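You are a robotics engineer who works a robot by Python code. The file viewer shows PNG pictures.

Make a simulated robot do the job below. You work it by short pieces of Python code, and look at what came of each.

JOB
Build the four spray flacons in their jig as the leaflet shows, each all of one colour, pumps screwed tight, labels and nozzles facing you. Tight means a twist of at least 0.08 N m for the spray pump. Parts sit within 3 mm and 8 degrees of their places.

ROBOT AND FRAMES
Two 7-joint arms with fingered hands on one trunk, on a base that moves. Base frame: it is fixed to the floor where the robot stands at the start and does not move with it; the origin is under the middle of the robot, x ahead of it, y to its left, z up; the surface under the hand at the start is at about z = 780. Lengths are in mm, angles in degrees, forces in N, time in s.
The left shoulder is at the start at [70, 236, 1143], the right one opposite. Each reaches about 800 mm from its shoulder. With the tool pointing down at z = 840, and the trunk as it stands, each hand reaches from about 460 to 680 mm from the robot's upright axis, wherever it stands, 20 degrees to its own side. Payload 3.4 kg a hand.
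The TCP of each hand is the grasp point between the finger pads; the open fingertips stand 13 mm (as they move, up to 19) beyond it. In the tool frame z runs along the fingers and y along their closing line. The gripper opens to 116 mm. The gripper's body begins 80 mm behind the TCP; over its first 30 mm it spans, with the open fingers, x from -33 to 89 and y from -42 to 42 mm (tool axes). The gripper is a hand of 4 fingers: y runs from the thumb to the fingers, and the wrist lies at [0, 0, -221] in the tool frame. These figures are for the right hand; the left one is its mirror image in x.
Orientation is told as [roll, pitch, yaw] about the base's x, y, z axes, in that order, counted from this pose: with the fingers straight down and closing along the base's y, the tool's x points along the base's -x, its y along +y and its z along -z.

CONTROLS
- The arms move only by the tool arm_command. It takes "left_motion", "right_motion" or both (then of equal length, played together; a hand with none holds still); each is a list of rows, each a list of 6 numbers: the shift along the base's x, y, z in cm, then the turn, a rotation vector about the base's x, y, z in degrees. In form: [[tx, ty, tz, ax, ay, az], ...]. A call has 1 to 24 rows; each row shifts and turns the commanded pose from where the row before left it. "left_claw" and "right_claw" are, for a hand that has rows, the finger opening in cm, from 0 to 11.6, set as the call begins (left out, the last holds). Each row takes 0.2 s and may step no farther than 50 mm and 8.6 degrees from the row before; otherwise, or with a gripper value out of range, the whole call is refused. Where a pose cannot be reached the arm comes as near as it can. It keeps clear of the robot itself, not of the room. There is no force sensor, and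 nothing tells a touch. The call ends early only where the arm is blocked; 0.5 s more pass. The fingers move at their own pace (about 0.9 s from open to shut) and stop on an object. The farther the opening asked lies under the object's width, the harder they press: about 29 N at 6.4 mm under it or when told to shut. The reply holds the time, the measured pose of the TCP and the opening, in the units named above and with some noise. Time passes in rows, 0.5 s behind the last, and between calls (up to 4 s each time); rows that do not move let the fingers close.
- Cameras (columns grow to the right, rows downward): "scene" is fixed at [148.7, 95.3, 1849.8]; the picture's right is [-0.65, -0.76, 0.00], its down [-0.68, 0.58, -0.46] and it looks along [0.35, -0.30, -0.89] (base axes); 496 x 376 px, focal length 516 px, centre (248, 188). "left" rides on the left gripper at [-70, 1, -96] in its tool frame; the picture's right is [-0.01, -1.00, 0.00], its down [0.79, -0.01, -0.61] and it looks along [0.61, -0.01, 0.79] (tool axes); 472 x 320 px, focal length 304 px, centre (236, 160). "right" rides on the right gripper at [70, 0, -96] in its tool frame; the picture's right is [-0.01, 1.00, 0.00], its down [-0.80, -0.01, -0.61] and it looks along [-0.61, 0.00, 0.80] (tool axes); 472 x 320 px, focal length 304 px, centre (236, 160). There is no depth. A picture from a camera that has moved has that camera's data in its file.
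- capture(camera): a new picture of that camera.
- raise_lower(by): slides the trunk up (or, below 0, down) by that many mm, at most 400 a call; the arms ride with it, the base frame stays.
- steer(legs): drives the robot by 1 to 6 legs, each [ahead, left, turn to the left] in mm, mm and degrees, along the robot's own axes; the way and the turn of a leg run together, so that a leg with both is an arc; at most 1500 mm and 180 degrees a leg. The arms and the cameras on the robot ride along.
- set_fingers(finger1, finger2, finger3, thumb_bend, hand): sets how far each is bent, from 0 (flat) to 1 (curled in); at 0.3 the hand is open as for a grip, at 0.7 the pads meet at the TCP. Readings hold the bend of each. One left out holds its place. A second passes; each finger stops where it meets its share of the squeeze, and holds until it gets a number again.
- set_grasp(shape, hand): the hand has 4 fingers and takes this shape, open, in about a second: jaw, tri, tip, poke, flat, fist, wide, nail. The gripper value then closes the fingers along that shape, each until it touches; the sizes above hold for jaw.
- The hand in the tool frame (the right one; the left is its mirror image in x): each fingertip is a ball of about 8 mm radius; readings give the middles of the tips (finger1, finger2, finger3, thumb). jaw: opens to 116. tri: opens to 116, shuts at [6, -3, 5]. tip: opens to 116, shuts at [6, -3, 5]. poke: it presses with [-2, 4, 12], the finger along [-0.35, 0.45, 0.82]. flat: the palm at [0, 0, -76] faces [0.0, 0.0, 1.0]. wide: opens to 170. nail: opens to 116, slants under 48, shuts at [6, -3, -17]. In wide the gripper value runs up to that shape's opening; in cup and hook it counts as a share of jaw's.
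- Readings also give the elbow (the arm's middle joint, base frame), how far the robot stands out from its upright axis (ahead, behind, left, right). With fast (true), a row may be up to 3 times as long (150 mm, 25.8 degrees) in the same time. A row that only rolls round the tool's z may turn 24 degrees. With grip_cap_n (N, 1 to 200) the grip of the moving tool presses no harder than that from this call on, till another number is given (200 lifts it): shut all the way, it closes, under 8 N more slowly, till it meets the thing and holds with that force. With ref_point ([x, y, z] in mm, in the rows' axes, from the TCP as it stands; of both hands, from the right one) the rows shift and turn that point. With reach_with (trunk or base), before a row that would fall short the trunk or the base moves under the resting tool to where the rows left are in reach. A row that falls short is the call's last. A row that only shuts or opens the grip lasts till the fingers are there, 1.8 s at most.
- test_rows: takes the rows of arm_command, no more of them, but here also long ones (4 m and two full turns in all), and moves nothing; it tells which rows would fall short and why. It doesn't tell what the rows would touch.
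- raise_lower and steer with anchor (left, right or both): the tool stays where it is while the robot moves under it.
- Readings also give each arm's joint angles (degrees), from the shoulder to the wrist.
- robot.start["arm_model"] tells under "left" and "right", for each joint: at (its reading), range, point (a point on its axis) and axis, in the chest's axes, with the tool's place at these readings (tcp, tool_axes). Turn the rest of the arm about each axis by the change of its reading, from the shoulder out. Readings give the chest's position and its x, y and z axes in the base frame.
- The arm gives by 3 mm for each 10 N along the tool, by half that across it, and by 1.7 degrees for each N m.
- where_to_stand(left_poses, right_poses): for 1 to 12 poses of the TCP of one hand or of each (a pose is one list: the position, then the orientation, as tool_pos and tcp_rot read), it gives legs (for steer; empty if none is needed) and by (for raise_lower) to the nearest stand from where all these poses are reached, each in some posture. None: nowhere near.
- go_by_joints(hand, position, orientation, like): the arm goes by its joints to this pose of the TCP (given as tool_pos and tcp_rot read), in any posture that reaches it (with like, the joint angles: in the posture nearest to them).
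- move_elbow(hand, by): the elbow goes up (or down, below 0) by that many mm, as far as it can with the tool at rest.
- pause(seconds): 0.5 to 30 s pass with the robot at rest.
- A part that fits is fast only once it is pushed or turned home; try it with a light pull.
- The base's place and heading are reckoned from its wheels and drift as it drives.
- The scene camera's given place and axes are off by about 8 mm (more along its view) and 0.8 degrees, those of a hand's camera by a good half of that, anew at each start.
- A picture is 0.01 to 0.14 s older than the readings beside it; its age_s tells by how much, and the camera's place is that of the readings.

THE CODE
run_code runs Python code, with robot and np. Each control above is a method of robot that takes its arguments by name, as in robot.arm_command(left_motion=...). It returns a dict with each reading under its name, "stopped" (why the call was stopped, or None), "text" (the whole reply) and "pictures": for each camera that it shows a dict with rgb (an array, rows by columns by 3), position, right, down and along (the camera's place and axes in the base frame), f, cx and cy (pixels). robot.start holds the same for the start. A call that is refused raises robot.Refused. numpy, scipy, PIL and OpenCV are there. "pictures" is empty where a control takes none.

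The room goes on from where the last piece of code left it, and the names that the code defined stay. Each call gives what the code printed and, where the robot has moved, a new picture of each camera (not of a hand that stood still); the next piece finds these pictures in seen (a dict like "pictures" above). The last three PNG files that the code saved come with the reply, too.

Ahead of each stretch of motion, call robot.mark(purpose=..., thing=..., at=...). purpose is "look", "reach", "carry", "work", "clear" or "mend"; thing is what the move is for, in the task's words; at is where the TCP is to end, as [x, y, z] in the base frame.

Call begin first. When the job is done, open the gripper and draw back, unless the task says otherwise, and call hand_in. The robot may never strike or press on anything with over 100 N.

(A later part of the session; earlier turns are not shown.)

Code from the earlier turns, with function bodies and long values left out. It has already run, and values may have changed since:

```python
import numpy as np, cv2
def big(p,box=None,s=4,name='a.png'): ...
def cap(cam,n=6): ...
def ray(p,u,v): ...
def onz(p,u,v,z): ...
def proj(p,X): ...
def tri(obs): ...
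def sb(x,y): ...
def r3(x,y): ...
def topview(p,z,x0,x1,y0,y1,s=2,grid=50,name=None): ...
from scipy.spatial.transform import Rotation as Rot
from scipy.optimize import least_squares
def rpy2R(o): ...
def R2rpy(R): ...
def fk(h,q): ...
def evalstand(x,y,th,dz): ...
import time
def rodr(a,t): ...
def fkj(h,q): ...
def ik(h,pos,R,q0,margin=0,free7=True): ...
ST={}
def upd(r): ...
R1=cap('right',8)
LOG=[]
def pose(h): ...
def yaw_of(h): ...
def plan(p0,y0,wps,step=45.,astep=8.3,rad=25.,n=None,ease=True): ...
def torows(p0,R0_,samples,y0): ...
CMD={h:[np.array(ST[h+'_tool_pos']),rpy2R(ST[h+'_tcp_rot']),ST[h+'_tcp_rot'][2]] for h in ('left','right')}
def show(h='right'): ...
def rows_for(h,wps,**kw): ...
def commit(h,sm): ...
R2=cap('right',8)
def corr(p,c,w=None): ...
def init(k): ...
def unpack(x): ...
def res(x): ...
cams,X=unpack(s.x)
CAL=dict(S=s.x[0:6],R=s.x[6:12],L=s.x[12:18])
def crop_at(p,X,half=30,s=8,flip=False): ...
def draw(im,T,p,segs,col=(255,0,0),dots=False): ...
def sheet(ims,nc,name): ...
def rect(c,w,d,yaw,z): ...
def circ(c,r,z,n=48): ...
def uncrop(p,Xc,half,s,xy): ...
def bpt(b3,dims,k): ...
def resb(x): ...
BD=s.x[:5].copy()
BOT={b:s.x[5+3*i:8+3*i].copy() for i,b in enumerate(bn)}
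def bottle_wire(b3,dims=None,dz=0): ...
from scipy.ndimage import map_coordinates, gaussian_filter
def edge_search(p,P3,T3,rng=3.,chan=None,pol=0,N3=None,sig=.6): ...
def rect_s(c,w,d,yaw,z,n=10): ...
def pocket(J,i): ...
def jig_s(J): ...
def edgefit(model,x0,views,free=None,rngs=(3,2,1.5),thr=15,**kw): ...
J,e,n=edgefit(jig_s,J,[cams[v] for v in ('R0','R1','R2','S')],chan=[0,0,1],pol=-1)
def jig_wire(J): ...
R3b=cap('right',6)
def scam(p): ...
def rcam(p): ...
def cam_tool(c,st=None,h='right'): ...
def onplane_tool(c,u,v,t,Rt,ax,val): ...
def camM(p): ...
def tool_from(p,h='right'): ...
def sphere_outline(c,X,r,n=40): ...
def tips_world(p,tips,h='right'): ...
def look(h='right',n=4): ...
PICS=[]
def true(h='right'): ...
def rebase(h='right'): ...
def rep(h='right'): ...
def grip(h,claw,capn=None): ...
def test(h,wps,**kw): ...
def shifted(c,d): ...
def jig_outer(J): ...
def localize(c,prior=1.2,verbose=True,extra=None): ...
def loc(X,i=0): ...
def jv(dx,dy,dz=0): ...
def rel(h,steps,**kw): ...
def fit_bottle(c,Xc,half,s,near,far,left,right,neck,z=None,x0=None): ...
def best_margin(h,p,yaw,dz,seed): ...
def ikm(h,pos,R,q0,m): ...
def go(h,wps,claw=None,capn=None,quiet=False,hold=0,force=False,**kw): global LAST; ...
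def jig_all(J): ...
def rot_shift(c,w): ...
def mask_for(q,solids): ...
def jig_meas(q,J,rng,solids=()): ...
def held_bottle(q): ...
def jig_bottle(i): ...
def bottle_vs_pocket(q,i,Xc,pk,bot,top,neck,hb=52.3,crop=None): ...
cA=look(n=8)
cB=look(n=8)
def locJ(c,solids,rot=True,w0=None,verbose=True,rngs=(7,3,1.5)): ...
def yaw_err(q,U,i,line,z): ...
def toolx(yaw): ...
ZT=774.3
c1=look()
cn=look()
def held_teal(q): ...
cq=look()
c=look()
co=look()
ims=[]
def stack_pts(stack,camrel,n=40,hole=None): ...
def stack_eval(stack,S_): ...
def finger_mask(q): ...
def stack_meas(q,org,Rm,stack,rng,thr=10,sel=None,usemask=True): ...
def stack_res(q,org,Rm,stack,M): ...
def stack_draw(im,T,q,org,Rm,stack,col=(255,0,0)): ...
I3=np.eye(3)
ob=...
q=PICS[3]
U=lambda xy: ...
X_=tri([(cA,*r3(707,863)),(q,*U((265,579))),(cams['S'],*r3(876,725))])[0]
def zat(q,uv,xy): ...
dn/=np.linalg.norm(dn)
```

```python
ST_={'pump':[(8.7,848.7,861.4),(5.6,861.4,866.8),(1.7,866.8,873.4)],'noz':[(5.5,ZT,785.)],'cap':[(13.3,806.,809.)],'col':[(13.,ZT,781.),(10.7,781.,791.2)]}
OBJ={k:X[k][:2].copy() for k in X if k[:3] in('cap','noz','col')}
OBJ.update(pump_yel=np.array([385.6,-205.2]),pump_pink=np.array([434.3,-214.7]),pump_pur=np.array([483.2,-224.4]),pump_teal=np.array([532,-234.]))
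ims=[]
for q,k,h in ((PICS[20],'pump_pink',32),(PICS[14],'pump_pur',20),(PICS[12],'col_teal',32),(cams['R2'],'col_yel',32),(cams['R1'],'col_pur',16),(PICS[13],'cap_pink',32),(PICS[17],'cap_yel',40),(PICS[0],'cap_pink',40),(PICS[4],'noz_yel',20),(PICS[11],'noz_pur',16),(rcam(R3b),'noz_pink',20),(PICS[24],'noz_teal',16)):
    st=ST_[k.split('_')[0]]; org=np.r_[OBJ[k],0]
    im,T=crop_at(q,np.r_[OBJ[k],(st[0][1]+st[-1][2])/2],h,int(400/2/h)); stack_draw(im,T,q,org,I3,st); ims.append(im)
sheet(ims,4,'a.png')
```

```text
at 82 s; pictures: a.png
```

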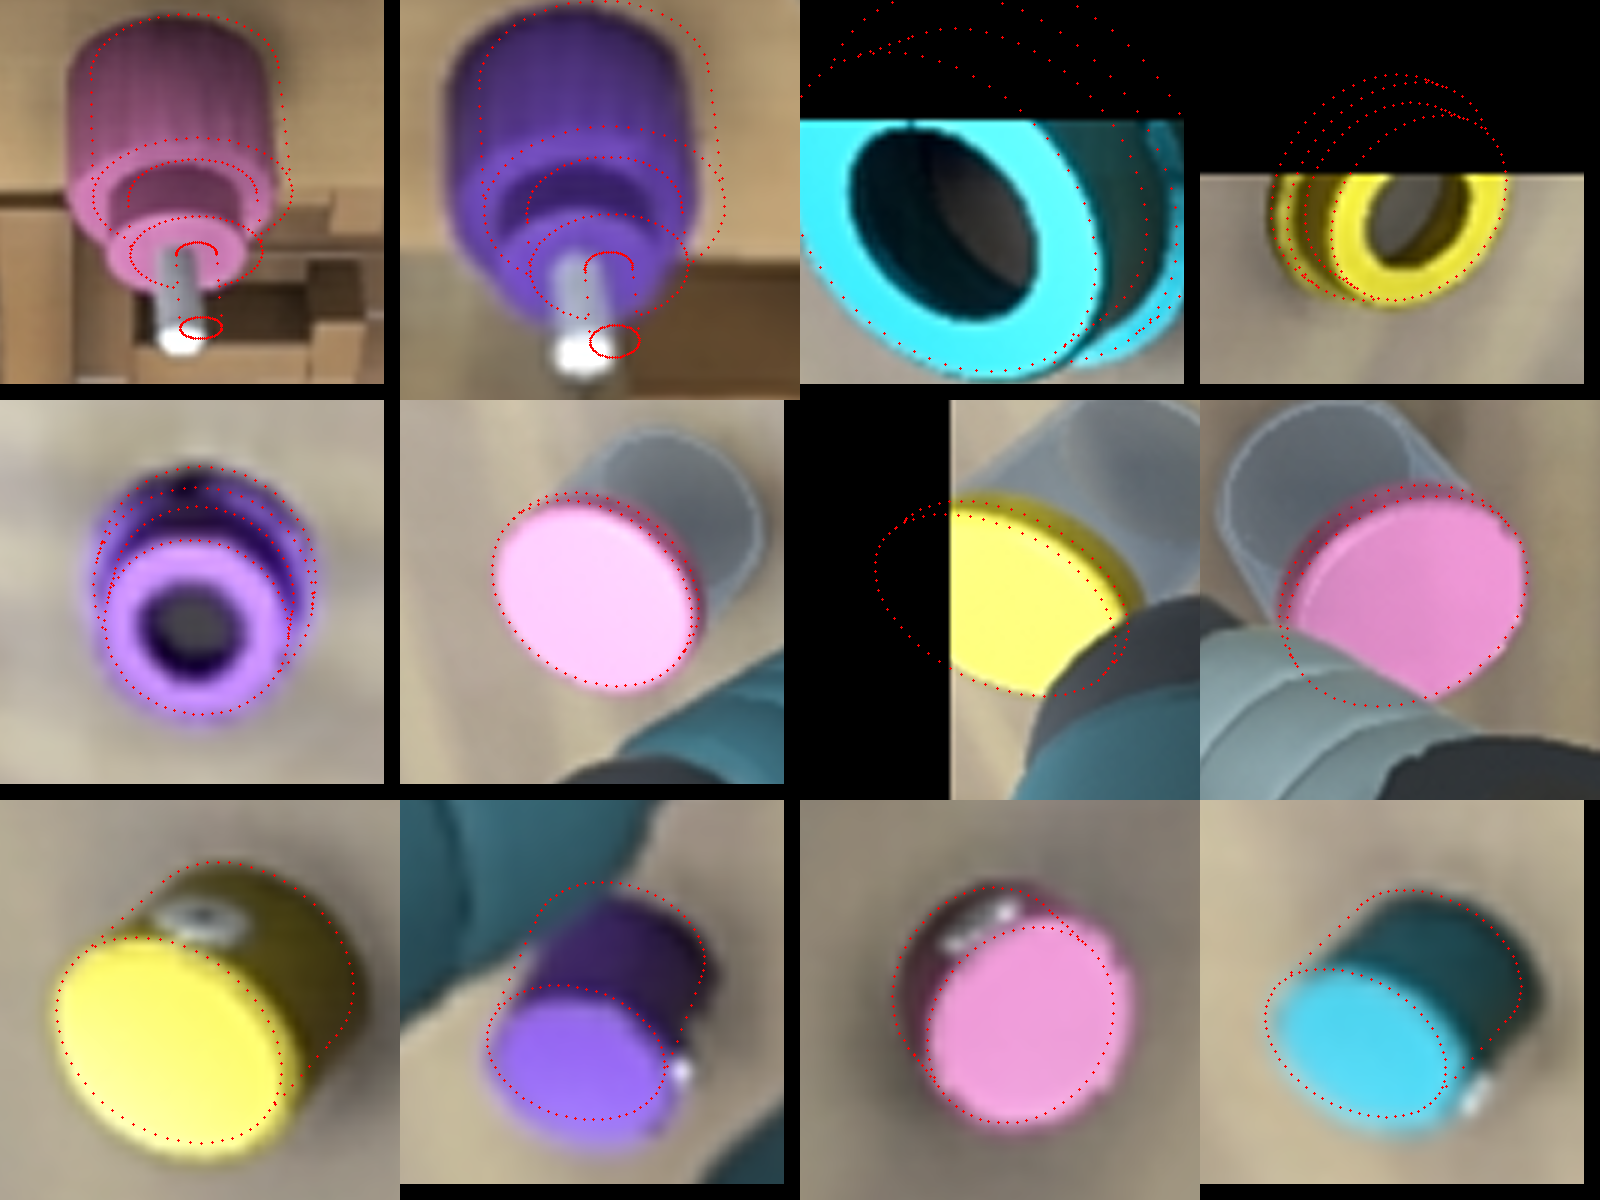

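```python
from scipy.sparse import lil_matrix
def mk(p,tips,w=None):
    q=dict(p); q['raw']=p; q['t'],q['Rt']=tool_from(p); q['tips']=np.array(tips,float); return q
op=[[19,66,5],[-19,66,5],[-19,-66,5],[19,-66,5]]; o50=[[19,33,5],[-19,33,5],[-19,-33,5],[19,-33,5]]
VW=[dict(q=mk(R1,op),sol=lambda q:[]),dict(q=mk(R2,o50),sol=lambda q:[]),dict(q=mk(R3b,o50),sol=lambda q:[])]
for i in (0,1,3,4,6,10,11,12,13,14,15,16,17,18,19,20,22,24,27):
    inj=[k for k,n0 in ((0,6),(2,13),(3,19),(1,27)) if i>=n0]
    def sol(q,i=i,inj=inj):
        o=[jig_bottle(k) for k in inj]
        if i in (1,3,4,10,11,12,16,17,18): o.append(held_bottle(q))
        if i in (22,24): o.append(held_teal(q))
        if i<=20: o.append(bottle_wire(BOT['teal']))
        if i<=15: o.append(bottle_wire(BOT['pur']))
        return o
    VW.append(dict(q=mk(PICS[i]['raw'],PICS[i]['tips']),sol=sol,i=i))
onames=list(OBJ)
SH0=np.array([9,848.7,861.4,5.9,866.8,1.8,873.4, 5.9,785,ZT, 13.5,805.5,809, 13.5,780,11.,791.2])
def shapes(s): return {'pump':[(s[0],s[1],s[2]),(s[3],s[2],s[4]),(s[5],s[4],s[6])],'noz':[(s[7],s[9],s[8])],'cap':[(s[10],s[11],s[12])],'col':[(s[13],s[9],s[14]),(s[15],s[14],s[16])]}
nG=6+len(SH0)+2*len(onames)+1
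def bcam(v,x,k):
    q=corr(v['q'],x[:6]); return rot_shift(q,x[nG+6*k:nG+6*k+6])
x=np.r_[CAL['R'],SH0,np.concatenate([OBJ[k] for k in onames]),J[2],np.zeros(6*len(VW))]
t0=time.time()
for it,rng in enumerate((5,4,2.5,1.5)):
    sh=shapes(x[6:6+len(SH0)]); O=x[6+len(SH0):nG-1].reshape(-1,2); MM=[]; Jx=J.copy();Jx[2]=x[nG-1]
    for k,v in enumerate(VW):
        q=bcam(v,x,k); sols=v['sol'](q); m=mask_for(q,sols); fm=finger_mask(q); v['q']['fm']=fm
        uv,n,ok=jig_meas(q,Jx,rng,sols); ok&=map_coordinates(fm,[uv[:,1],uv[:,0]],order=0,mode='nearest')==0
        ms=[]
        for j,nm in enumerate(onames):
            st=sh[nm.split('_')[0]]; org=np.r_[O[j],0]; cen=org+[0,0,st[-1][2]]
            if (cen-q['position'])@q['along']<30: continue
            u=proj(q,cen)
            if not(0<u[0]<472 and 0<u[1]<320): continue
            dep=(cen-q['position'])@q['along']; rr=min(rng,max(1.5,rng*170/dep))
            S_,u_,n_=stack_meas(q,org,I3,st,rr,thr=14)
            g=map_coordinates(m,[u_[:,1],u_[:,0]],order=0,mode='nearest')==0
            if g.sum()>25: ms.append((j,(S_[g][::2],u_[g][::2],n_[g][::2])))
        for key in list(q):
            if key.startswith('sm'): v['q'][key]=q[key]
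        MM.append(((uv[ok],n[ok],ok),ms))
    def fv(x,k):
        sh=shapes(x[6:6+len(SH0)]); O=x[6+len(SH0):nG-1].reshape(-1,2); q=bcam(VW[k],x,k); (uv,n,ok),ms=MM[k]
        r=[((proj(q,JP[ok])-uv)*n).sum(1)/.5]+[stack_res(q,np.r_[O[j],0],I3,sh[onames[j].split('_')[0]],M)/.6 for j,M in ms]
        r=np.concatenate(r); r=np.sign(r)*np.sqrt(np.log1p(r*r))
        return np.r_[r,x[nG+6*k:nG+6*k+6]/[.9,.9,.9,.07,.07,.07]*1.5]
    def F(x):
        global JP
        Jx=J.copy();Jx[2]=x[nG-1]; JP=jig_all(Jx)[0]
        return np.concatenate([fv(x,k) for k in range(len(VW))]+[(x[:6]-CAL['R'])/[3,3,3,.5,.5,.5],(x[6:6+len(SH0)]-SH0)/2,(x[6+len(SH0):nG-1]-np.concatenate([OBJ[k] for k in onames]))/2])
    F(x); ls=[len(fv(x,k)) for k in range(len(VW))]; NR=len(F(x)); Sp=lil_matrix((NR,len(x))); Sp[:,:nG]=1; o=0
    for k,l in enumerate(ls): Sp[o:o+l,nG+6*k:nG+6*k+6]=1; o+=l
    from scipy.optimize._numdiff import approx_derivative
    s=least_squares(F,x,jac=lambda x:approx_derivative(F,x,method='2-point',sparsity=Sp).toarray(),max_nfev=8); x=s.x
    print(it,round(time.time()-t0),NR,round(s.cost/NR,3),np.array2string(x[:6],precision=2))
XB=x.copy()
print(shapes(x[6:6+len(SH0)].round(1))); print(dict(zip(onames,x[6+len(SH0):nG-1].reshape(-1,2).round(1).tolist())),x[nG-1])
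for k,v in enumerate(VW): print(v.get('i'),ls[k],np.array2string(x[nG+6*k:nG+6*k+6],precision=2))
```

```text
0 26 4772 0.37 [ 7.7  -0.89 -2.99  0.43 -0.49  0.09]
1 53 4763 0.238 [ 7.58 -0.85 -2.87  0.45 -0.45  0.12]
2 79 4873 0.173 [ 7.51 -0.79 -2.86  0.46 -0.45  0.13]
3 105 4880 0.137 [ 7.63 -0.79 -2.87  0.45 -0.47  0.11]
{'pump': [(np.float64(9.1), np.float64(847.6), np.float64(860.6)), (np.float64(5.9), np.float64(860.6), np.float64(865.6)), (np.float64(1.8), np.float64(865.6), np.float64(873.2))], 'noz': [(np.float64(5.9), np.float64(774.4), np.float64(785.4))], 'cap': [(np.float64(13.3), np.float64(805.5), np.float64(809.3))], 'col': [(np.float64(11.6), np.float64(774.4), np.float64(773.1)), (np.float64(11.0), np.float64(773.1), np.float64(794.4))]}
{'cap_pink': [452.6, -434.4], 'cap_pur': [470.3, -652.0], 'cap_teal': [525.1, -650.7], 'cap_yel': [437.7, -513.4], 'col_pur': [412.5, -632.3], 'col_teal': [373.3, -504.8], 'col_yel': [349.5, -608.0], 'noz_pink': [449.4, -585.0], 'noz_pur': [400.1, -386.6], 'noz_teal': [471.0, -390.7], 'noz_yel': [413.0, -333.5], 'pump_yel': [386.2, -205.7], 'pump_pink': [435.0, -215.8], 'pump_pur': [483.9, -225.4], 'pump_teal': [532.7, -235.3]} -11.59936178414656
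None 735 [ 1.64  0.78 -0.83 -0.01 -0.07  0.01]
None 467 [-0.87  1.02 -0.08  0.04  0.03 -0.01]
None 121 [ 0.02  1.04 -0.26  0.01 -0.   -0.02]
0 69 [ 0.12 -0.4  -0.14 -0.    0.   -0.01]
1 6 [-0. -0. -0. -0.  0. -0.]
3 232 [-0.31 -0.09 -0.58 -0.03  0.03 -0.07]
4 87 [ 0.54 -0.54  0.66 -0.01 -0.01 -0.01]
6 26 [ 0.11  1.09  0.34  0.02  0.   -0.01]
10 6 [ 0.  0.  0. -0. -0.  0.]
11 108 [ 0.34 -0.64 -0.07 -0.   -0.01  0.  ]
12 188 [ 0.66  0.65  0.03 -0.05  0.01 -0.03]
13 571 [-0.13 -0.01  1.03  0.03  0.    0.05]
14 326 [-1.01 -0.91 -0.04 -0.03 -0.01  0.07]
15 305 [-0.25 -0.72 -0.69 -0.01 -0.    0.01]
16 47 [-0.33 -0.64  0.49 -0.    0.02 -0.01]
17 312 [-0.13  0.1   1.28  0.04 -0.    0.  ]
18 267 [ 0.83  0.08  0.26 -0.02  0.01 -0.02]
19 220 [-0.55 -0.13 -0.19 -0.01 -0.    0.02]
20 260 [-0.31 -0.56 -0.96 -0.02 -0.    0.01]
22 206 [ 0.26 -1.44 -0.98 -0.03 -0.    0.01]
24 160 [ 0.82  0.29  0.33  0.   -0.02  0.04]
27 108 [ 0.06 -0.18  0.45 -0.01 -0.01 -0.03]
at 82 s; pictures: none, as the robot has not moved
```

```python
CAL['R']=XB[:6].copy(); J[2]=-11.55
_s=shapes(XB[6:6+len(SH0)]); 
for k in ('pump','noz','cap'): ST_[k]=[tuple(map(float,t)) for t in _s[k]]
for k,v in zip(onames,XB[6+len(SH0):nG-1].reshape(-1,2)):
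    if not k.startswith('col'): OBJ[k]=v.copy()
BD[:]=[39.2,27.4,ZT,833,849.4]
def go(h,wps,claw=None,capn=None,quiet=False,hold=0,force=False,fast=False,tol=10,**kw):
    global LAST
    if fast and 'astep' not in kw: kw['astep']=17
    rows,sm=rows_for(h,wps,**kw); rows+= [[0.]*6]*hold
    t=robot.test_rows(**{h+'_motion':rows[:24]})['text']
    if not t.startswith('every') and not force: raise RuntimeError(t)
    for i in range(0,len(rows),24):
        a={h+'_motion':rows[i:i+24]}
        if claw is not None and i==0: a[h+'_claw']=claw/10
        if capn is not None and i==0: a['grip_cap_n']=capn
        if fast: a['fast']=True
        LAST=r=upd(robot.arm_command(**a))
        head=r['text'].split('clock:')[0].strip()
        if head: print('REPLY:',head)
        if r['stopped']: raise RuntimeError(r['text'])
    commit(h,sm); LOG.append((h,CMD[h][0].copy(),CMD[h][2],dict(ST)))
    if not quiet: show(h)
    e=np.array(ST[h+'_tool_pos'])-CMD[h][0]
    if np.linalg.norm(e)>tol: raise RuntimeError('off by %s\n%s'%(e,r['text']))
    return r
def fit_stack(q,xy,stack,rngs=(6,3,1.5),free_z=False,dz=0,thr=12,sel=None,verbose=True,usemask=True):
    x=np.r_[xy,dz]
    for rng in rngs:
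        M=stack_meas(q,x,I3,stack,rng,thr=thr,sel=sel,usemask=usemask)
        f=lambda y:np.r_[stack_res(q,np.r_[y[:2],y[2] if free_z else dz],I3,stack,M)/.5,(y[2]-dz)/2]
        s=least_squares(f,x,loss='cauchy'); x=s.x if free_z else np.r_[s.x[:2],dz]
    if verbose: print('fit',np.array2string(x,precision=2),len(M[0]),np.median(np.abs(s.fun)*.5).round(2),'in tool',np.array2string(q['Rt'].T@(np.r_[x[:2],stack[0][2]+x[2]]-q['t']),precision=2))
    return x
def view_stack(q,x,stack,half=45,s=7,zc=None):
    im,T=crop_at(q,np.r_[x[:2],x[2]+((stack[0][1]+stack[-1][2])/2 if zc is None else zc)],half,s); stack_draw(im,T,q,x,I3,stack); return im
tg=OBJ['pump_yel']-19*toolx(258.5); p=CMD['right'][0]
robot.mark(purpose='reach',thing='yellow spray pump',at=[*map(float,tg),867])
go('right',[(p[0],p[1],900,78.6,25),(tg[0],tg[1],912,250,45),(tg[0],tg[1],897,258.5,15)],fast=True,rad=12); rep()
c=look(n=6); xp=fit_stack(c,OBJ['pump_yel'],ST_['pump']); sheet([view_stack(c,xp,ST_['pump'])],1,'a.png')
```

```text
right t 85.2 pos [382.5, -222.3, 898.2] rot [-0.1, -0.1, -101.8] cmd [ 382.4 -224.3  897. ] 258.5 w 31.1 
  tips [[18.8, 23.3, 4.7], [-18.8, 23.9, 5.1], [-19.8, -23.9, 4.2], [18.5, -23.8, 5.6]] bend [0.59, 0.59, 0.59, 0.59] 
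  q [82.2, 34.5, -83.7, 117.4, -94.8, 94.5, -85.8] elb [309.2, -522.6, 1097.1] chest z 1128.2
  true [ 382.1 -222.9  897.1] err [-0.35  1.4   0.07] ang [-0.26  0.1  -0.08]
fit [ 386.67 -205.11    0.  ] 208 0.38 in tool [18.31  1.11 36.53]
at 85 s; pictures: scene, right, a.png
```

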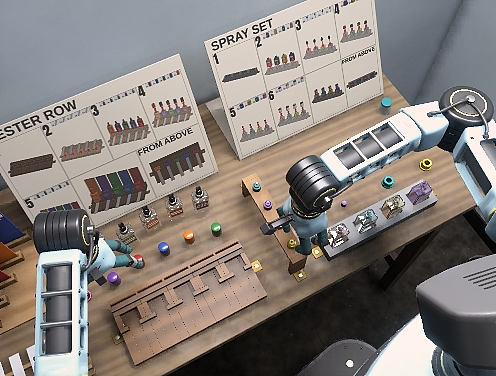

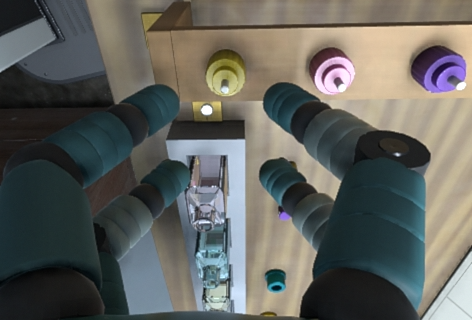

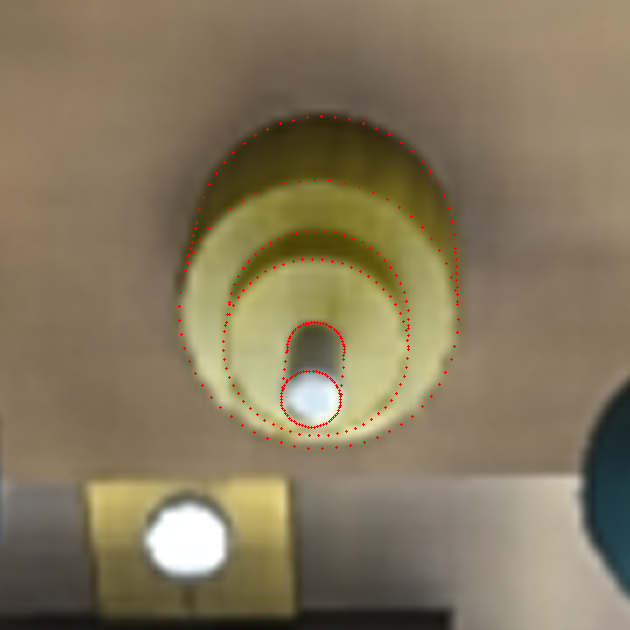

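```python
q=c
im=cv2.resize(q['rgb'][60:220,120:330],None,fx=7,fy=7,interpolation=cv2.INTER_CUBIC); T=lambda uv:(np.asarray(uv)-[120,60])*7+3
for dzz,col in ((0,(255,0,0)),(6,(255,255,0))):
    draw(im,T,q,[sphere_outline(q,q['t']+q['Rt']@np.array([sx*19,sy*23.7,4.6+dzz]),8) for sx in(-1,1) for sy in (-1,1)],col)
sheet([im],1,'a.png')
print(q['Rt'].T@(q['position']-q['t']))
```

```text
[ 72.3   7.6 -97.8]
at 85 s; pictures: a.png
```

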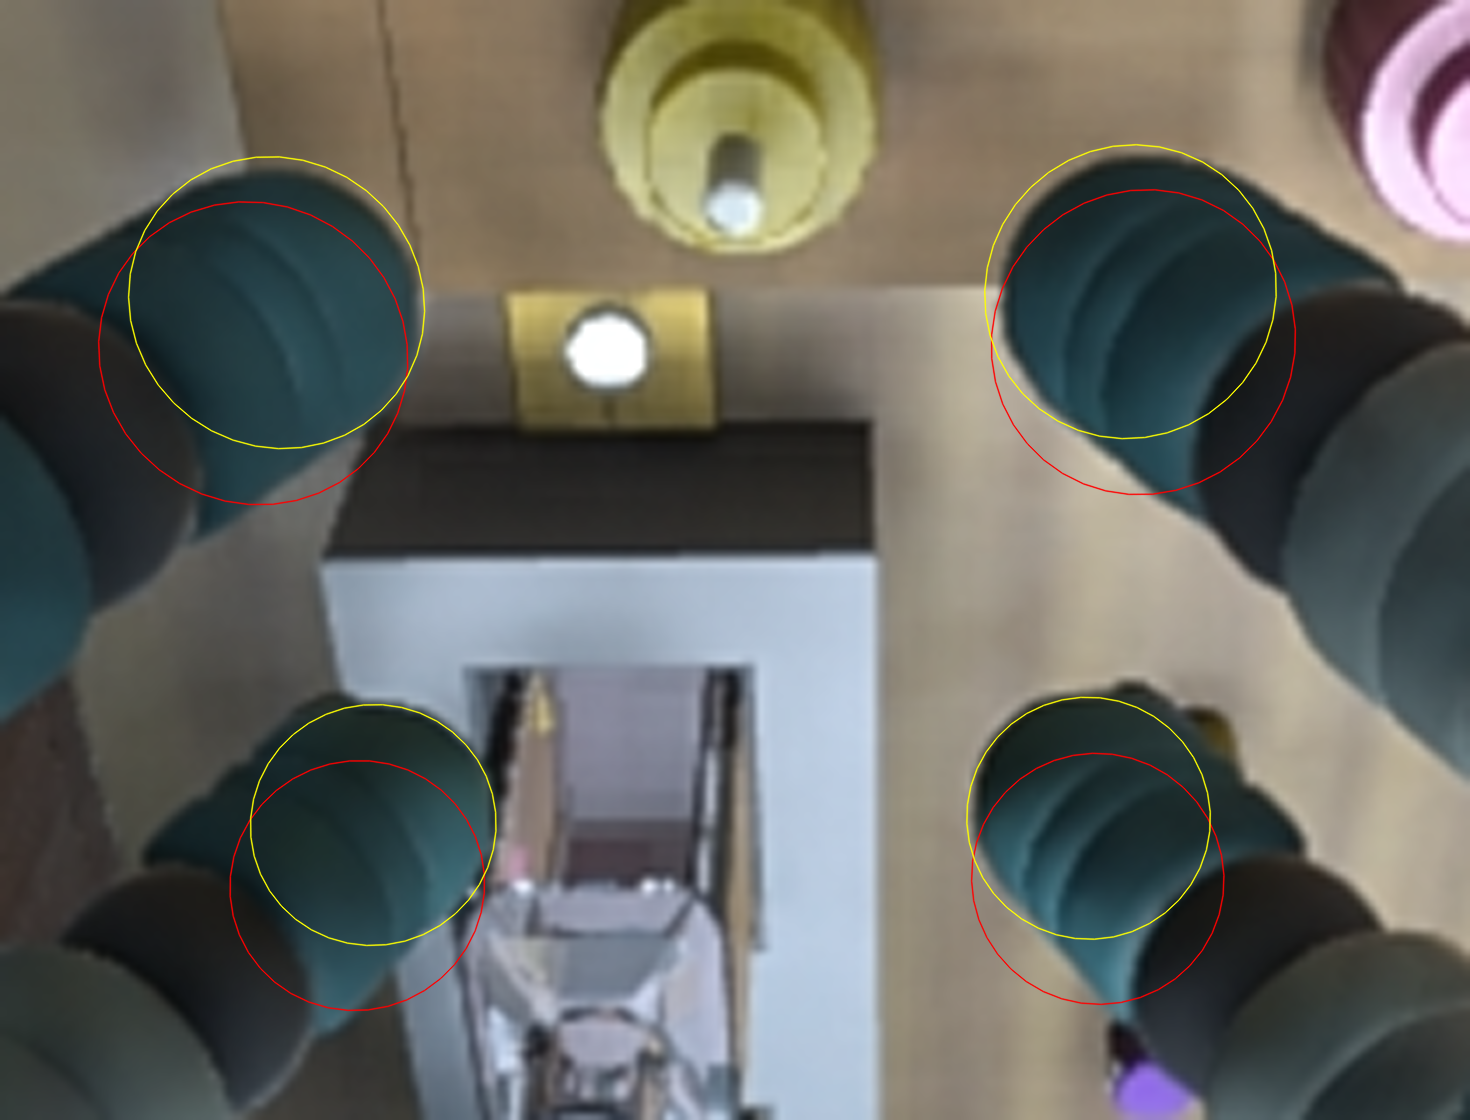

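```python
def zest(q,h='right'): return (q['t'][2]+ST[h+'_tool_pos'][2])/2
def descend_to(q,x,ztcp,off=19.,h='right',claw=None,step=13,dyaw=0):
    yaw=CMD[h][2]+dyaw; d=x[:2]-off*toolx(yaw)-q['t'][:2]; dz=ztcp-zest(q,h); print('d',d,'dz',round(dz,1))
    return rel(h,[([d[0],d[1],-5],dyaw,10),([0,0,dz+5],0,step)],rad=3,claw=claw,quiet=True)
descend_to(c,xp,866.)
c1=look(n=6); x1=fit_stack(c1,xp[:2],ST_['pump'],free_z=True); show(); rep()
sheet([view_stack(c1,x1,ST_['pump'],70,6)],1,'a.png')
```

```text
d [ 0.8 -0.8] dz -31.6
fit [ 387.48 -205.27   -0.48] 191 0.4 in tool [18.08  0.72  7.93]
right t 86.6 pos [383.5, -223.0, 868.1] rot [-0.1, 0.3, -101.3] cmd [ 383.2 -225.1  865.4] 258.5 w 31.8 
  tips [[18.8, 23.3, 4.7], [-18.8, 23.9, 5.1], [-19.8, -23.9, 4.2], [18.5, -23.8, 5.6]] bend [0.59, 0.59, 0.59, 0.59] 
  q [79.4, 34.8, -86.4, 116.8, -99.0, 91.4, -87.0] elb [309.8, -522.0, 1085.2] chest z 1127.8
  true [ 383.2 -222.9  867.9] err [0.01 2.22 2.56] ang [-0.11  0.31  0.23]
at 87 s; pictures: scene, right, a.png
```

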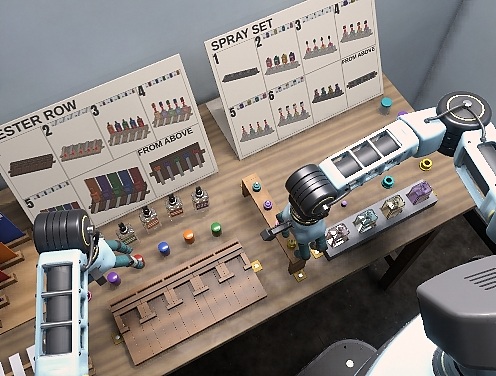

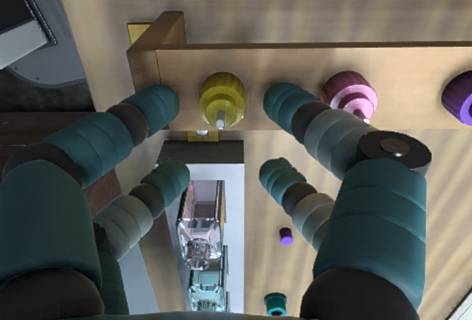

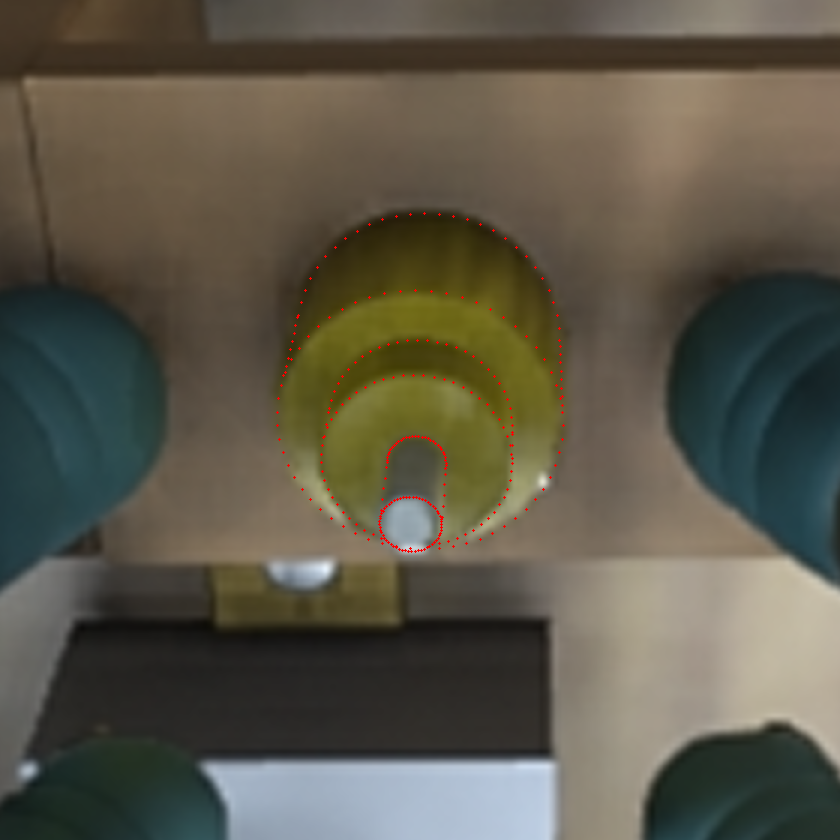

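```python
tx=toolx(CMD['right'][2])
rel('right',[([-.6*tx[0],-.6*tx[1],2.],0,5)],quiet=True)
grip('right',0,12); rep()
c=look(n=6); x2=fit_stack(c,x1[:2],ST_['pump'],free_z=True)
sheet([view_stack(c,x2,ST_['pump'],70,6)],1,'a.png')
```

```text
right t 87.9 pos [382.6, -222.7, 868.0] rot [-0.4, 0.2, -101.3] cmd [ 383.1 -225.7  867.4] 258.5 w 16.1 
  tips [[19.4, 21.8, 5.0], [-18.9, 14.3, 4.8], [-18.6, -14.7, 4.1], [18.5, -15.1, 4.6]] bend [0.6, 0.66, 0.65, 0.66] 
  q [79.4, 34.8, -86.3, 116.8, -98.7, 91.4, -87.2] elb [309.8, -522.0, 1085.2] chest z 1127.7
  true [ 382.8 -221.2  869.4] err [-0.32  4.47  2.05] ang [-0.36  0.32  0.36]
fit [ 389.48 -206.7    -2.08] 173 0.45 in tool [17.46  3.39  9.65]
at 88 s; pictures: scene, right, a.png
```

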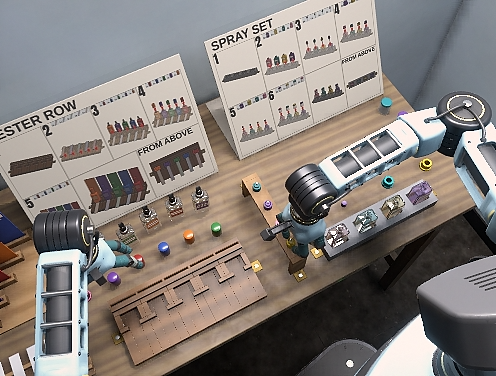

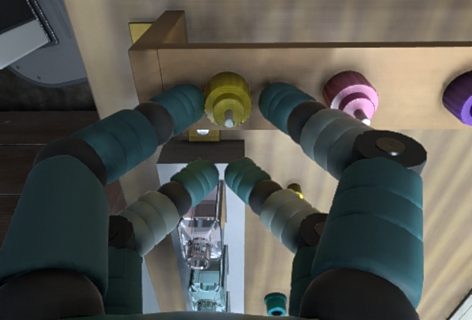

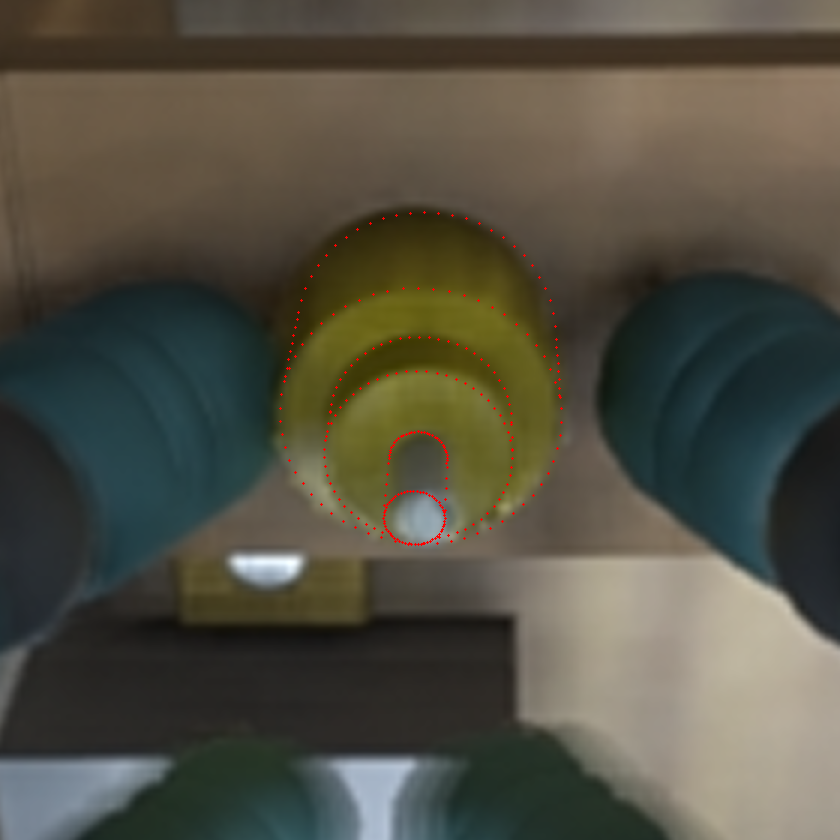

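```python
c0_=look(n=2)
rel('right',[([0,0,1.5],0,5)],hold=2); rep()
c=look(n=6); x2=fit_stack(c,x2[:2],ST_['pump'],free_z=True,dz=-1)
sheet([view_stack(c0_,x2,ST_['pump'],70,5),view_stack(c,x2,ST_['pump'],70,5)],2,'a.png')
```

```text
right t 89.5 pos [382.8, -224.4, 868.2] rot [0.1, 0.0, -101.6] cmd [ 383.1 -225.7  868.9] 258.5 w 10.1 
  tips [[18.3, 17.9, 2.7], [-19.3, 3.2, 3.8], [-18.9, -6.6, 3.9], [18.0, -12.1, 4.1]] bend [0.63, 0.72, 0.7, 0.66] 
  q [79.5, 34.7, -86.4, 116.9, -98.9, 91.7, -86.5] elb [309.8, -520.8, 1087.0] chest z 1127.6
  true [ 381.7 -224.3  867.1] err [-1.42  1.4  -1.8 ] ang [-0.06  0.03 -0.06]
fit [ 389.55 -205.91   -1.87] 138 0.4 in tool [19.6   4.02  8.36]
at 90 s; pictures: scene, a.png
```

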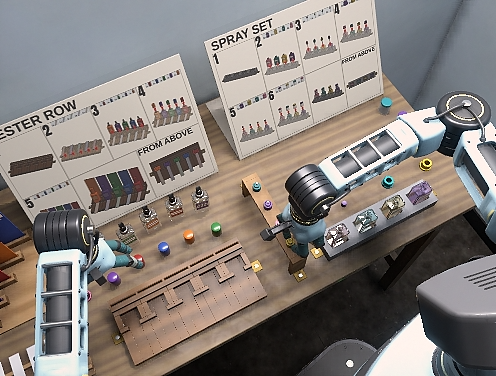

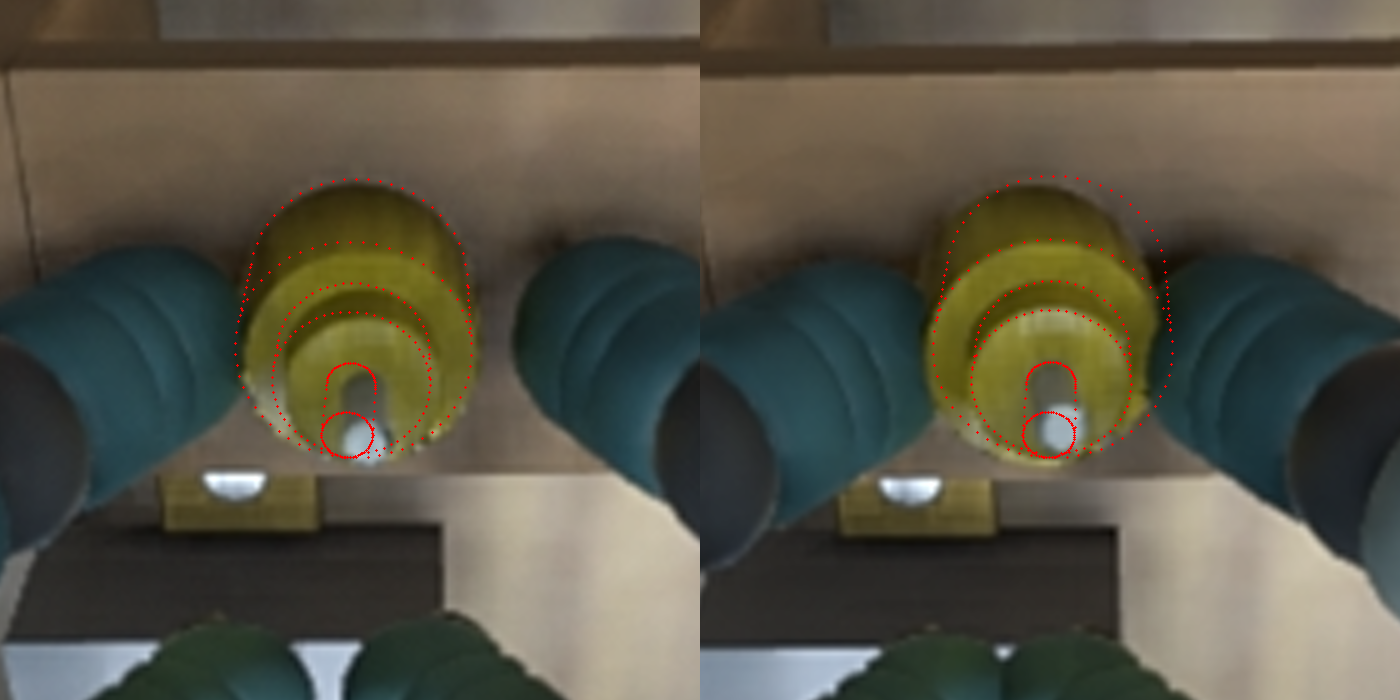

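```python
robot.mark(purpose='mend',thing='yellow spray pump',at=[383,-224,868])
grip('right',26)
c1=look(n=4); x1=fit_stack(c1,OBJ['pump_yel'],ST_['pump'],free_z=True)
sheet([view_stack(c1,x1,ST_['pump'],70,5)],1,'a.png')
```

```text
right t 90.8 pos [383.2, -224.5, 868.2] rot [0.1, 0.0, -101.6] cmd [ 383.1 -225.7  868.9] 258.5 w 26.7 
  tips [[19.1, 21.7, 5.1], [-19.3, 21.9, 4.7], [-19.3, -20.7, 5.5], [18.0, -21.8, 4.0]] bend [0.61, 0.61, 0.61, 0.6] 
  q [79.5, 34.7, -86.4, 116.9, -98.9, 91.7, -86.5] elb [309.8, -520.8, 1087.0] chest z 1127.0
fit [ 387.25 -205.9    -1.73] 192 0.36 in tool [19.12  1.23  8.21]
at 91 s; pictures: scene, right, a.png
```

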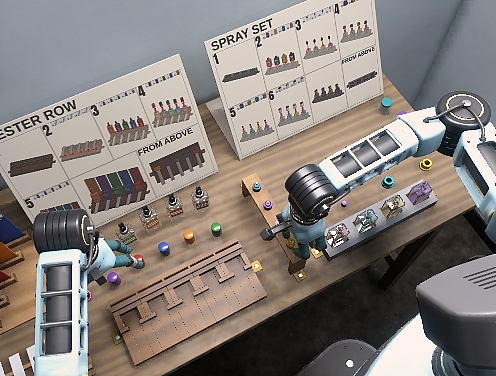

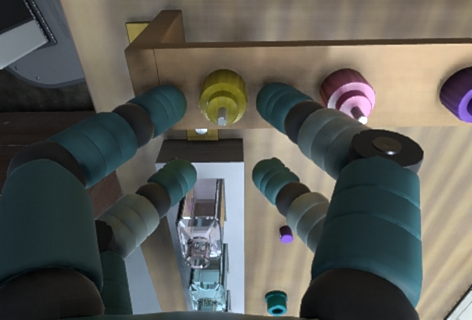

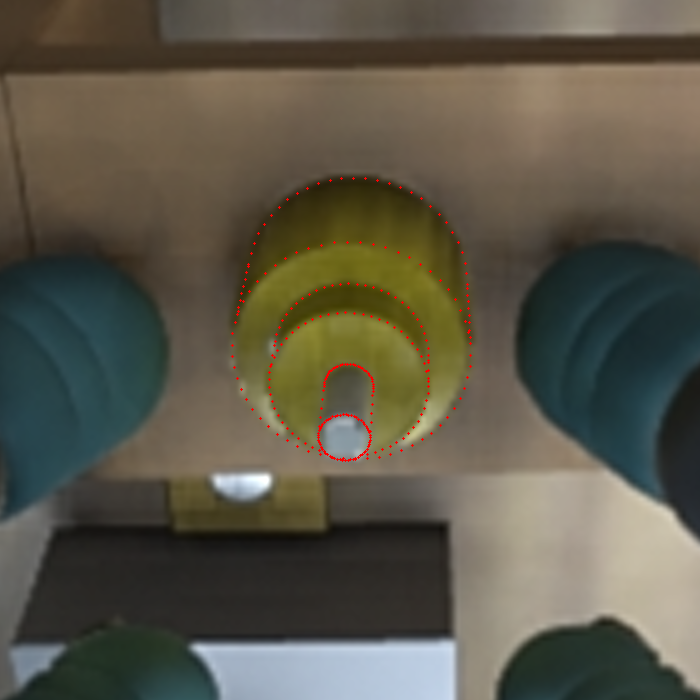

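```python
def tooly(yaw): a=np.radians(yaw); return np.array([-np.sin(a),np.cos(a)])
def fit_tilt(q,x,stack,rngs=(5,3,1.5),zref=None,thr=12,tilt0=(0,0),freez=True,verbose=True,usemask=False,sel=None):
    """5-dof fit; x is the position of the stack's origin offset (as in fit_stack); tilt about the point at height zref"""
    zref=stack[0][2] if zref is None else zref
    st=[(r,a-zref,b-zref) for r,a,b in stack]; y=np.r_[x[:2],x[2]+zref,tilt0]; z0=y[2]
    Rm=lambda y:Rot.from_rotvec(np.radians([y[3],y[4],0])).as_matrix()
    for rng in rngs:
        M=stack_meas(q,y[:3],Rm(y),st,rng,thr=thr,usemask=usemask,sel=sel)
        s=least_squares(lambda y:np.r_[stack_res(q,y[:3],Rm(y),st,M)/.5,(y[2]-z0)/(1.5 if freez else .01),(y[3:]-tilt0)/8],y,loss='cauchy'); y=s.x
    ax=q['Rt'].T@Rm(y)[:,2]
    if verbose: print('fit',np.array2string(y,precision=2),len(M[0]),np.median(np.abs(s.fun)*.5).round(2),'in tool',np.array2string(q['Rt'].T@(y[:3]-q['t']),precision=2),'top leans to tool x,y deg',np.degrees(ax[:2]).round(1))
    return y[:3],Rm(y),st
def view_tilt(q,F_,half=60,s=6):
    im,T=crop_at(q,F_[0],half,s); stack_draw(im,T,q,*F_); return im
ty=tooly(CMD['right'][2])
rel('right',[([.9*ty[0],.9*ty[1],.4],0,5)],quiet=True)
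grip('right',0,12)
c=look(n=4); F_=fit_tilt(c,x1,ST_['pump'],usemask=True); fit_tilt(c1,x1,ST_['pump'],usemask=True)
sheet([view_tilt(c,F_)],1,'a.png')
```

```text
right t 92.5 pos [383.8, -225.3, 868.5] rot [0.1, 0.0, -101.6] cmd [ 384.  -225.9  869.3] 258.5 w 10.9 
  tips [[18.9, 17.3, 4.0], [-18.4, 6.9, 5.1], [-19.1, -6.7, 5.6], [18.2, -16.0, 3.7]] bend [0.64, 0.7, 0.7, 0.64] 
  q [79.6, 34.8, -86.3, 116.8, -98.9, 91.7, -86.6] elb [309.8, -520.8, 1087.0] chest z 1127.0
fit [ 388.15 -204.67  859.1     1.7     0.3 ] 177 0.25 in tool [19.22  0.03  9.61] top leans to tool x,y deg [-1.5  0.6]
fit [ 386.91 -206.7   856.75    1.98    0.07] 190 0.3 in tool [18.27  1.05 10.31] top leans to tool x,y deg [-1.9  0.4]
at 93 s; pictures: scene, right, a.png
```

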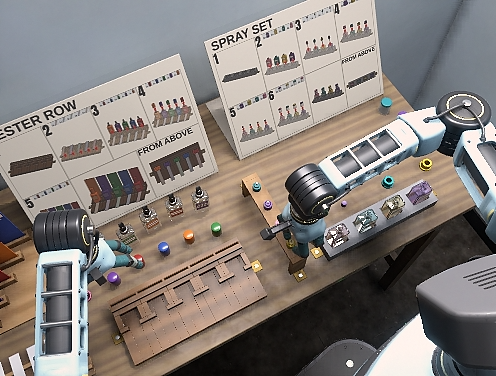

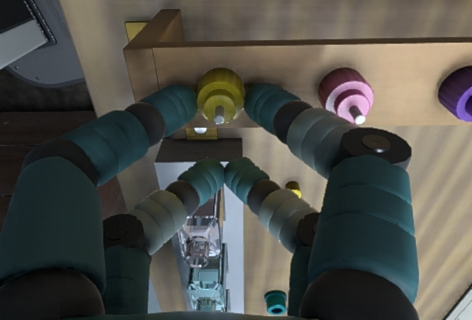

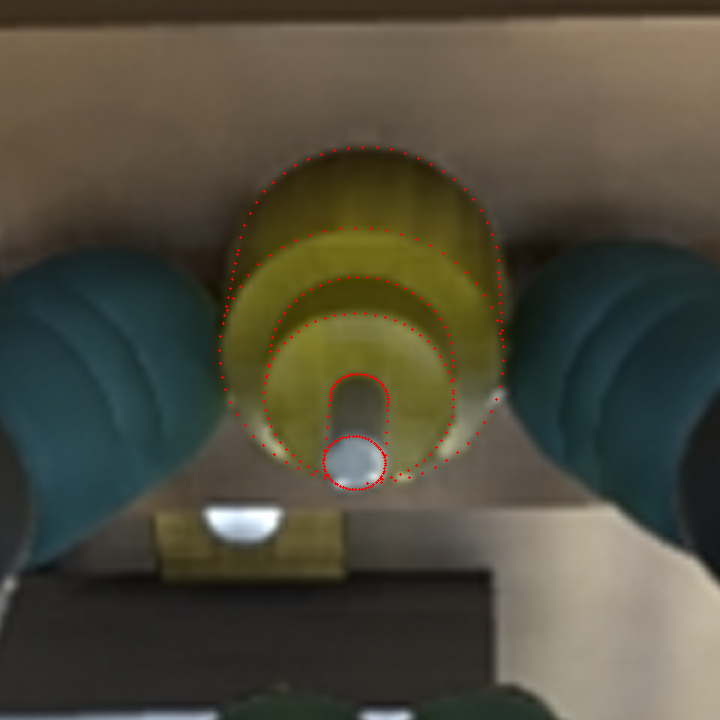

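```python
cg=c
p=CMD['right'][0]; yw=295; tg=pocket(J,2)-19*toolx(yw)+[.5,-.5]
robot.mark(purpose='carry',thing='yellow spray pump',at=[*map(float,tg),872])
go('right',[(p[0],p[1],890,258.5,10),(p[0],p[1],952,258.5,20),(tg[0],tg[1],954,yw,40),(tg[0],tg[1],941,yw,10)],rad=12); rep()
c=look(n=8)
allb=lambda q:[jig_bottle(i) for i in range(4)]
cl=locJ(c,allb,rngs=(4,2.5,1.5))
im=cv2.resize(c['rgb'][0:160,150:310],None,fx=7,fy=7,interpolation=cv2.INTER_CUBIC); T=lambda uv:(np.asarray(uv)-[150,0])*7+3
draw(im,T,cl,[circ(pocket(J,2),7.3,857.7)]+jig_wire(J),dots=True); sheet([im],1,'a.png')
```

```text
right t 95.7 pos [325.9, -461.0, 939.0] rot [0.0, -0.1, -65.0] cmd [ 325.3 -463.9  941. ] 295.0 w 10.9 
  tips [[19.3, 14.1, 4.1], [-19.7, 6.2, 3.8], [-19.3, -4.3, 3.4], [17.8, -13.5, 4.3]] bend [0.66, 0.71, 0.72, 0.65] 
  q [78.4, 90.9, -70.9, 137.7, -84.5, 94.8, -157.8] elb [97.0, -663.8, 1132.4] chest z 1127.7
  true [ 324.7 -460.7  939.1] err [-0.64  3.21 -1.86] ang [-0.08  0.05  0.12]
locJ [ 1.01 -0.17 -0.03 -0.   -0.01 -0.  ] 64 0.0 [ 325.7 -460.8  939.1]
at 96 s; pictures: scene, right, a.png
```

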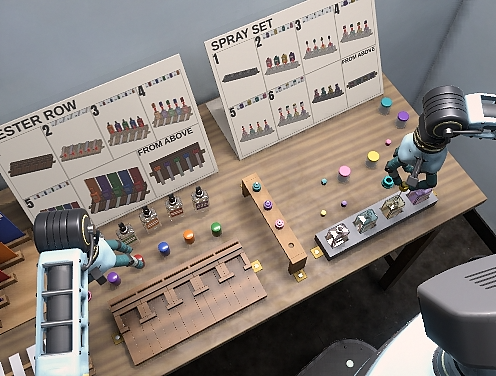

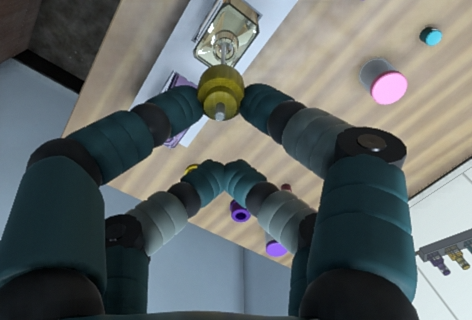

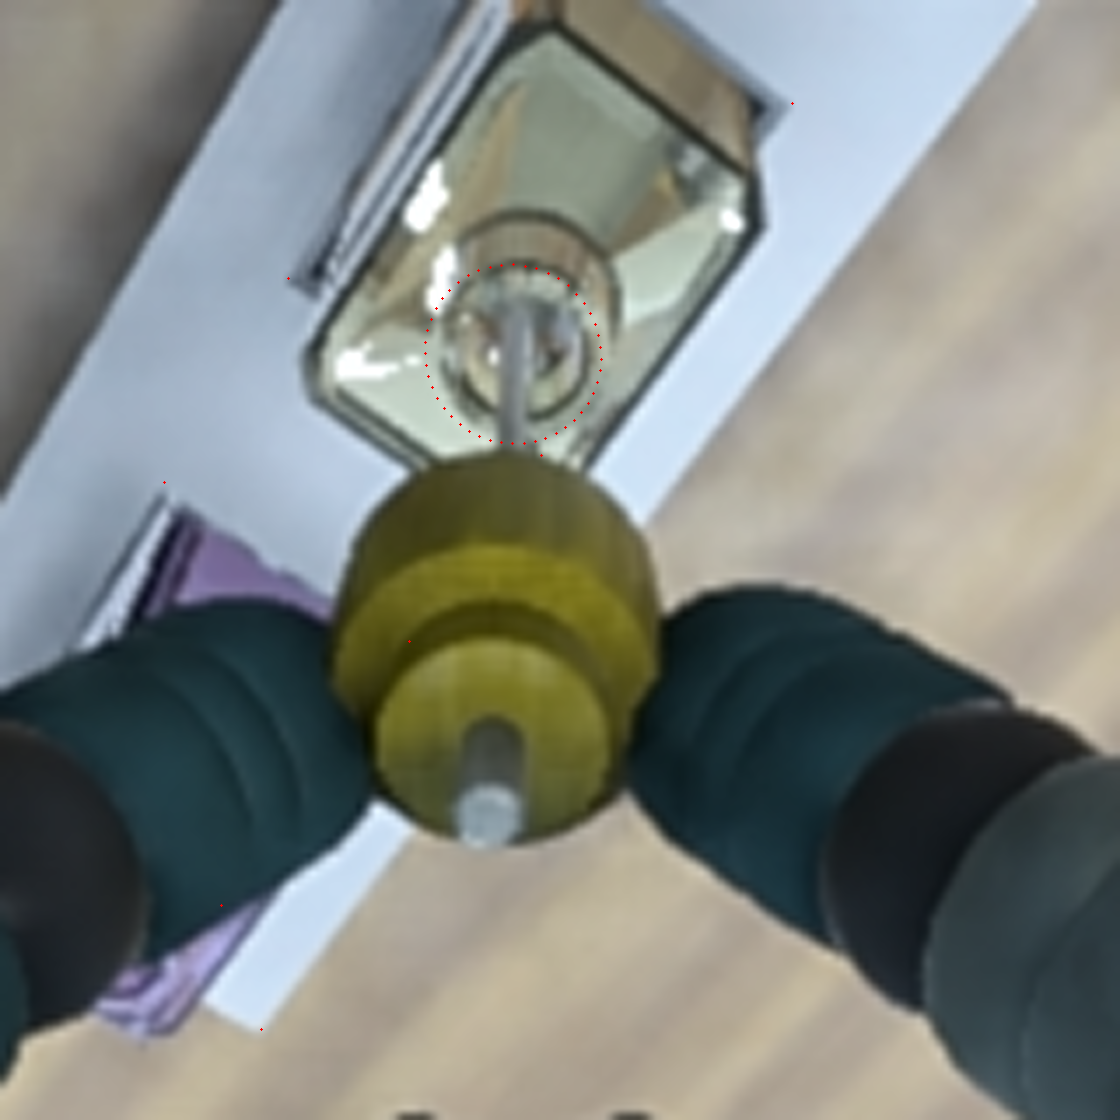

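```python
def recam(q): 
    o=corr(q['raw'],CAL['R']); o['t'],o['Rt']=tool_from(q['raw']); o['raw']=q['raw']; o['tips']=q['tips']; return o
BAC={v['i']:bcam(v,XB,k) for k,v in enumerate(VW) if 'i' in v}
print('pur',tri([(BAC[14],*r3(761,486)),(BAC[15],255.5,196),(BAC[16],261,236),(BAC[13],*r3(474,695))]),OBJ['pump_pur'])
print('teal',tri([(BAC[14],*r3(592,482)),(BAC[15],191.5,193),(BAC[16],187.5,236)]),OBJ['pump_teal'])
print('yel',tri([(BAC[13],*r3(710,690)),(BAC[3],*uncrop(PICS[3],[385.2,-205.4,835],60,5,(312,100))),(BAC[4],203.5,242)]),OBJ['pump_yel'])
xx=np.r_[(c['t']+c['Rt']@[20,0,9])]; xx[2]-=860.6
F_=fit_tilt(c,xx,ST_['pump'],usemask=True,rngs=(4,2,1.5)); sheet([view_tilt(c,F_)],1,'a.png')
Uc=lambda xy:(np.array(xy)-3)/7+[150,0]
nk=onz(c,*Uc((521,349)),857.7); print('neck',nk,'in tool',c['Rt'].T@(nk-c['t']))
for L in (68,72,76): tp=onplane_tool(c,*Uc((520,303)),c['t'],c['Rt'],2,L); print(L,tp)
```

```text
pur (array([ 483.3, -229.9,  797.9]), [array([0.2, 0. ]), array([0. , 0.3]), array([-0.1,  3. ]), array([ 0. , -1.7])]) [ 483.9 -225.4]
teal (array([ 532.3, -237.5,  795. ]), [array([ 0.8, -0.4]), array([0.3, 1. ]), array([-1.4, -0.6])]) [ 532.7 -235.3]
yel (array([ 386. , -207.6,  795.2]), [array([-0.2,  0.6]), array([ 0.4, -0.7]), array([-0. , -0.3])]) [ 386.2 -205.7]
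fit [ 316.07 -441.6   930.39    0.55    1.82] 143 0.26 in tool [20.89  0.33  8.76] top leans to tool x,y deg [-1.2  1.3]
neck [ 316.1 -445.2  857.7] in tool [17.6 -1.  81.5]
68 [25.1 -0.3 68. ]
72 [24.  -0.5 72. ]
76 [22.8 -0.7 76. ]
at 96 s; pictures: a.png
```

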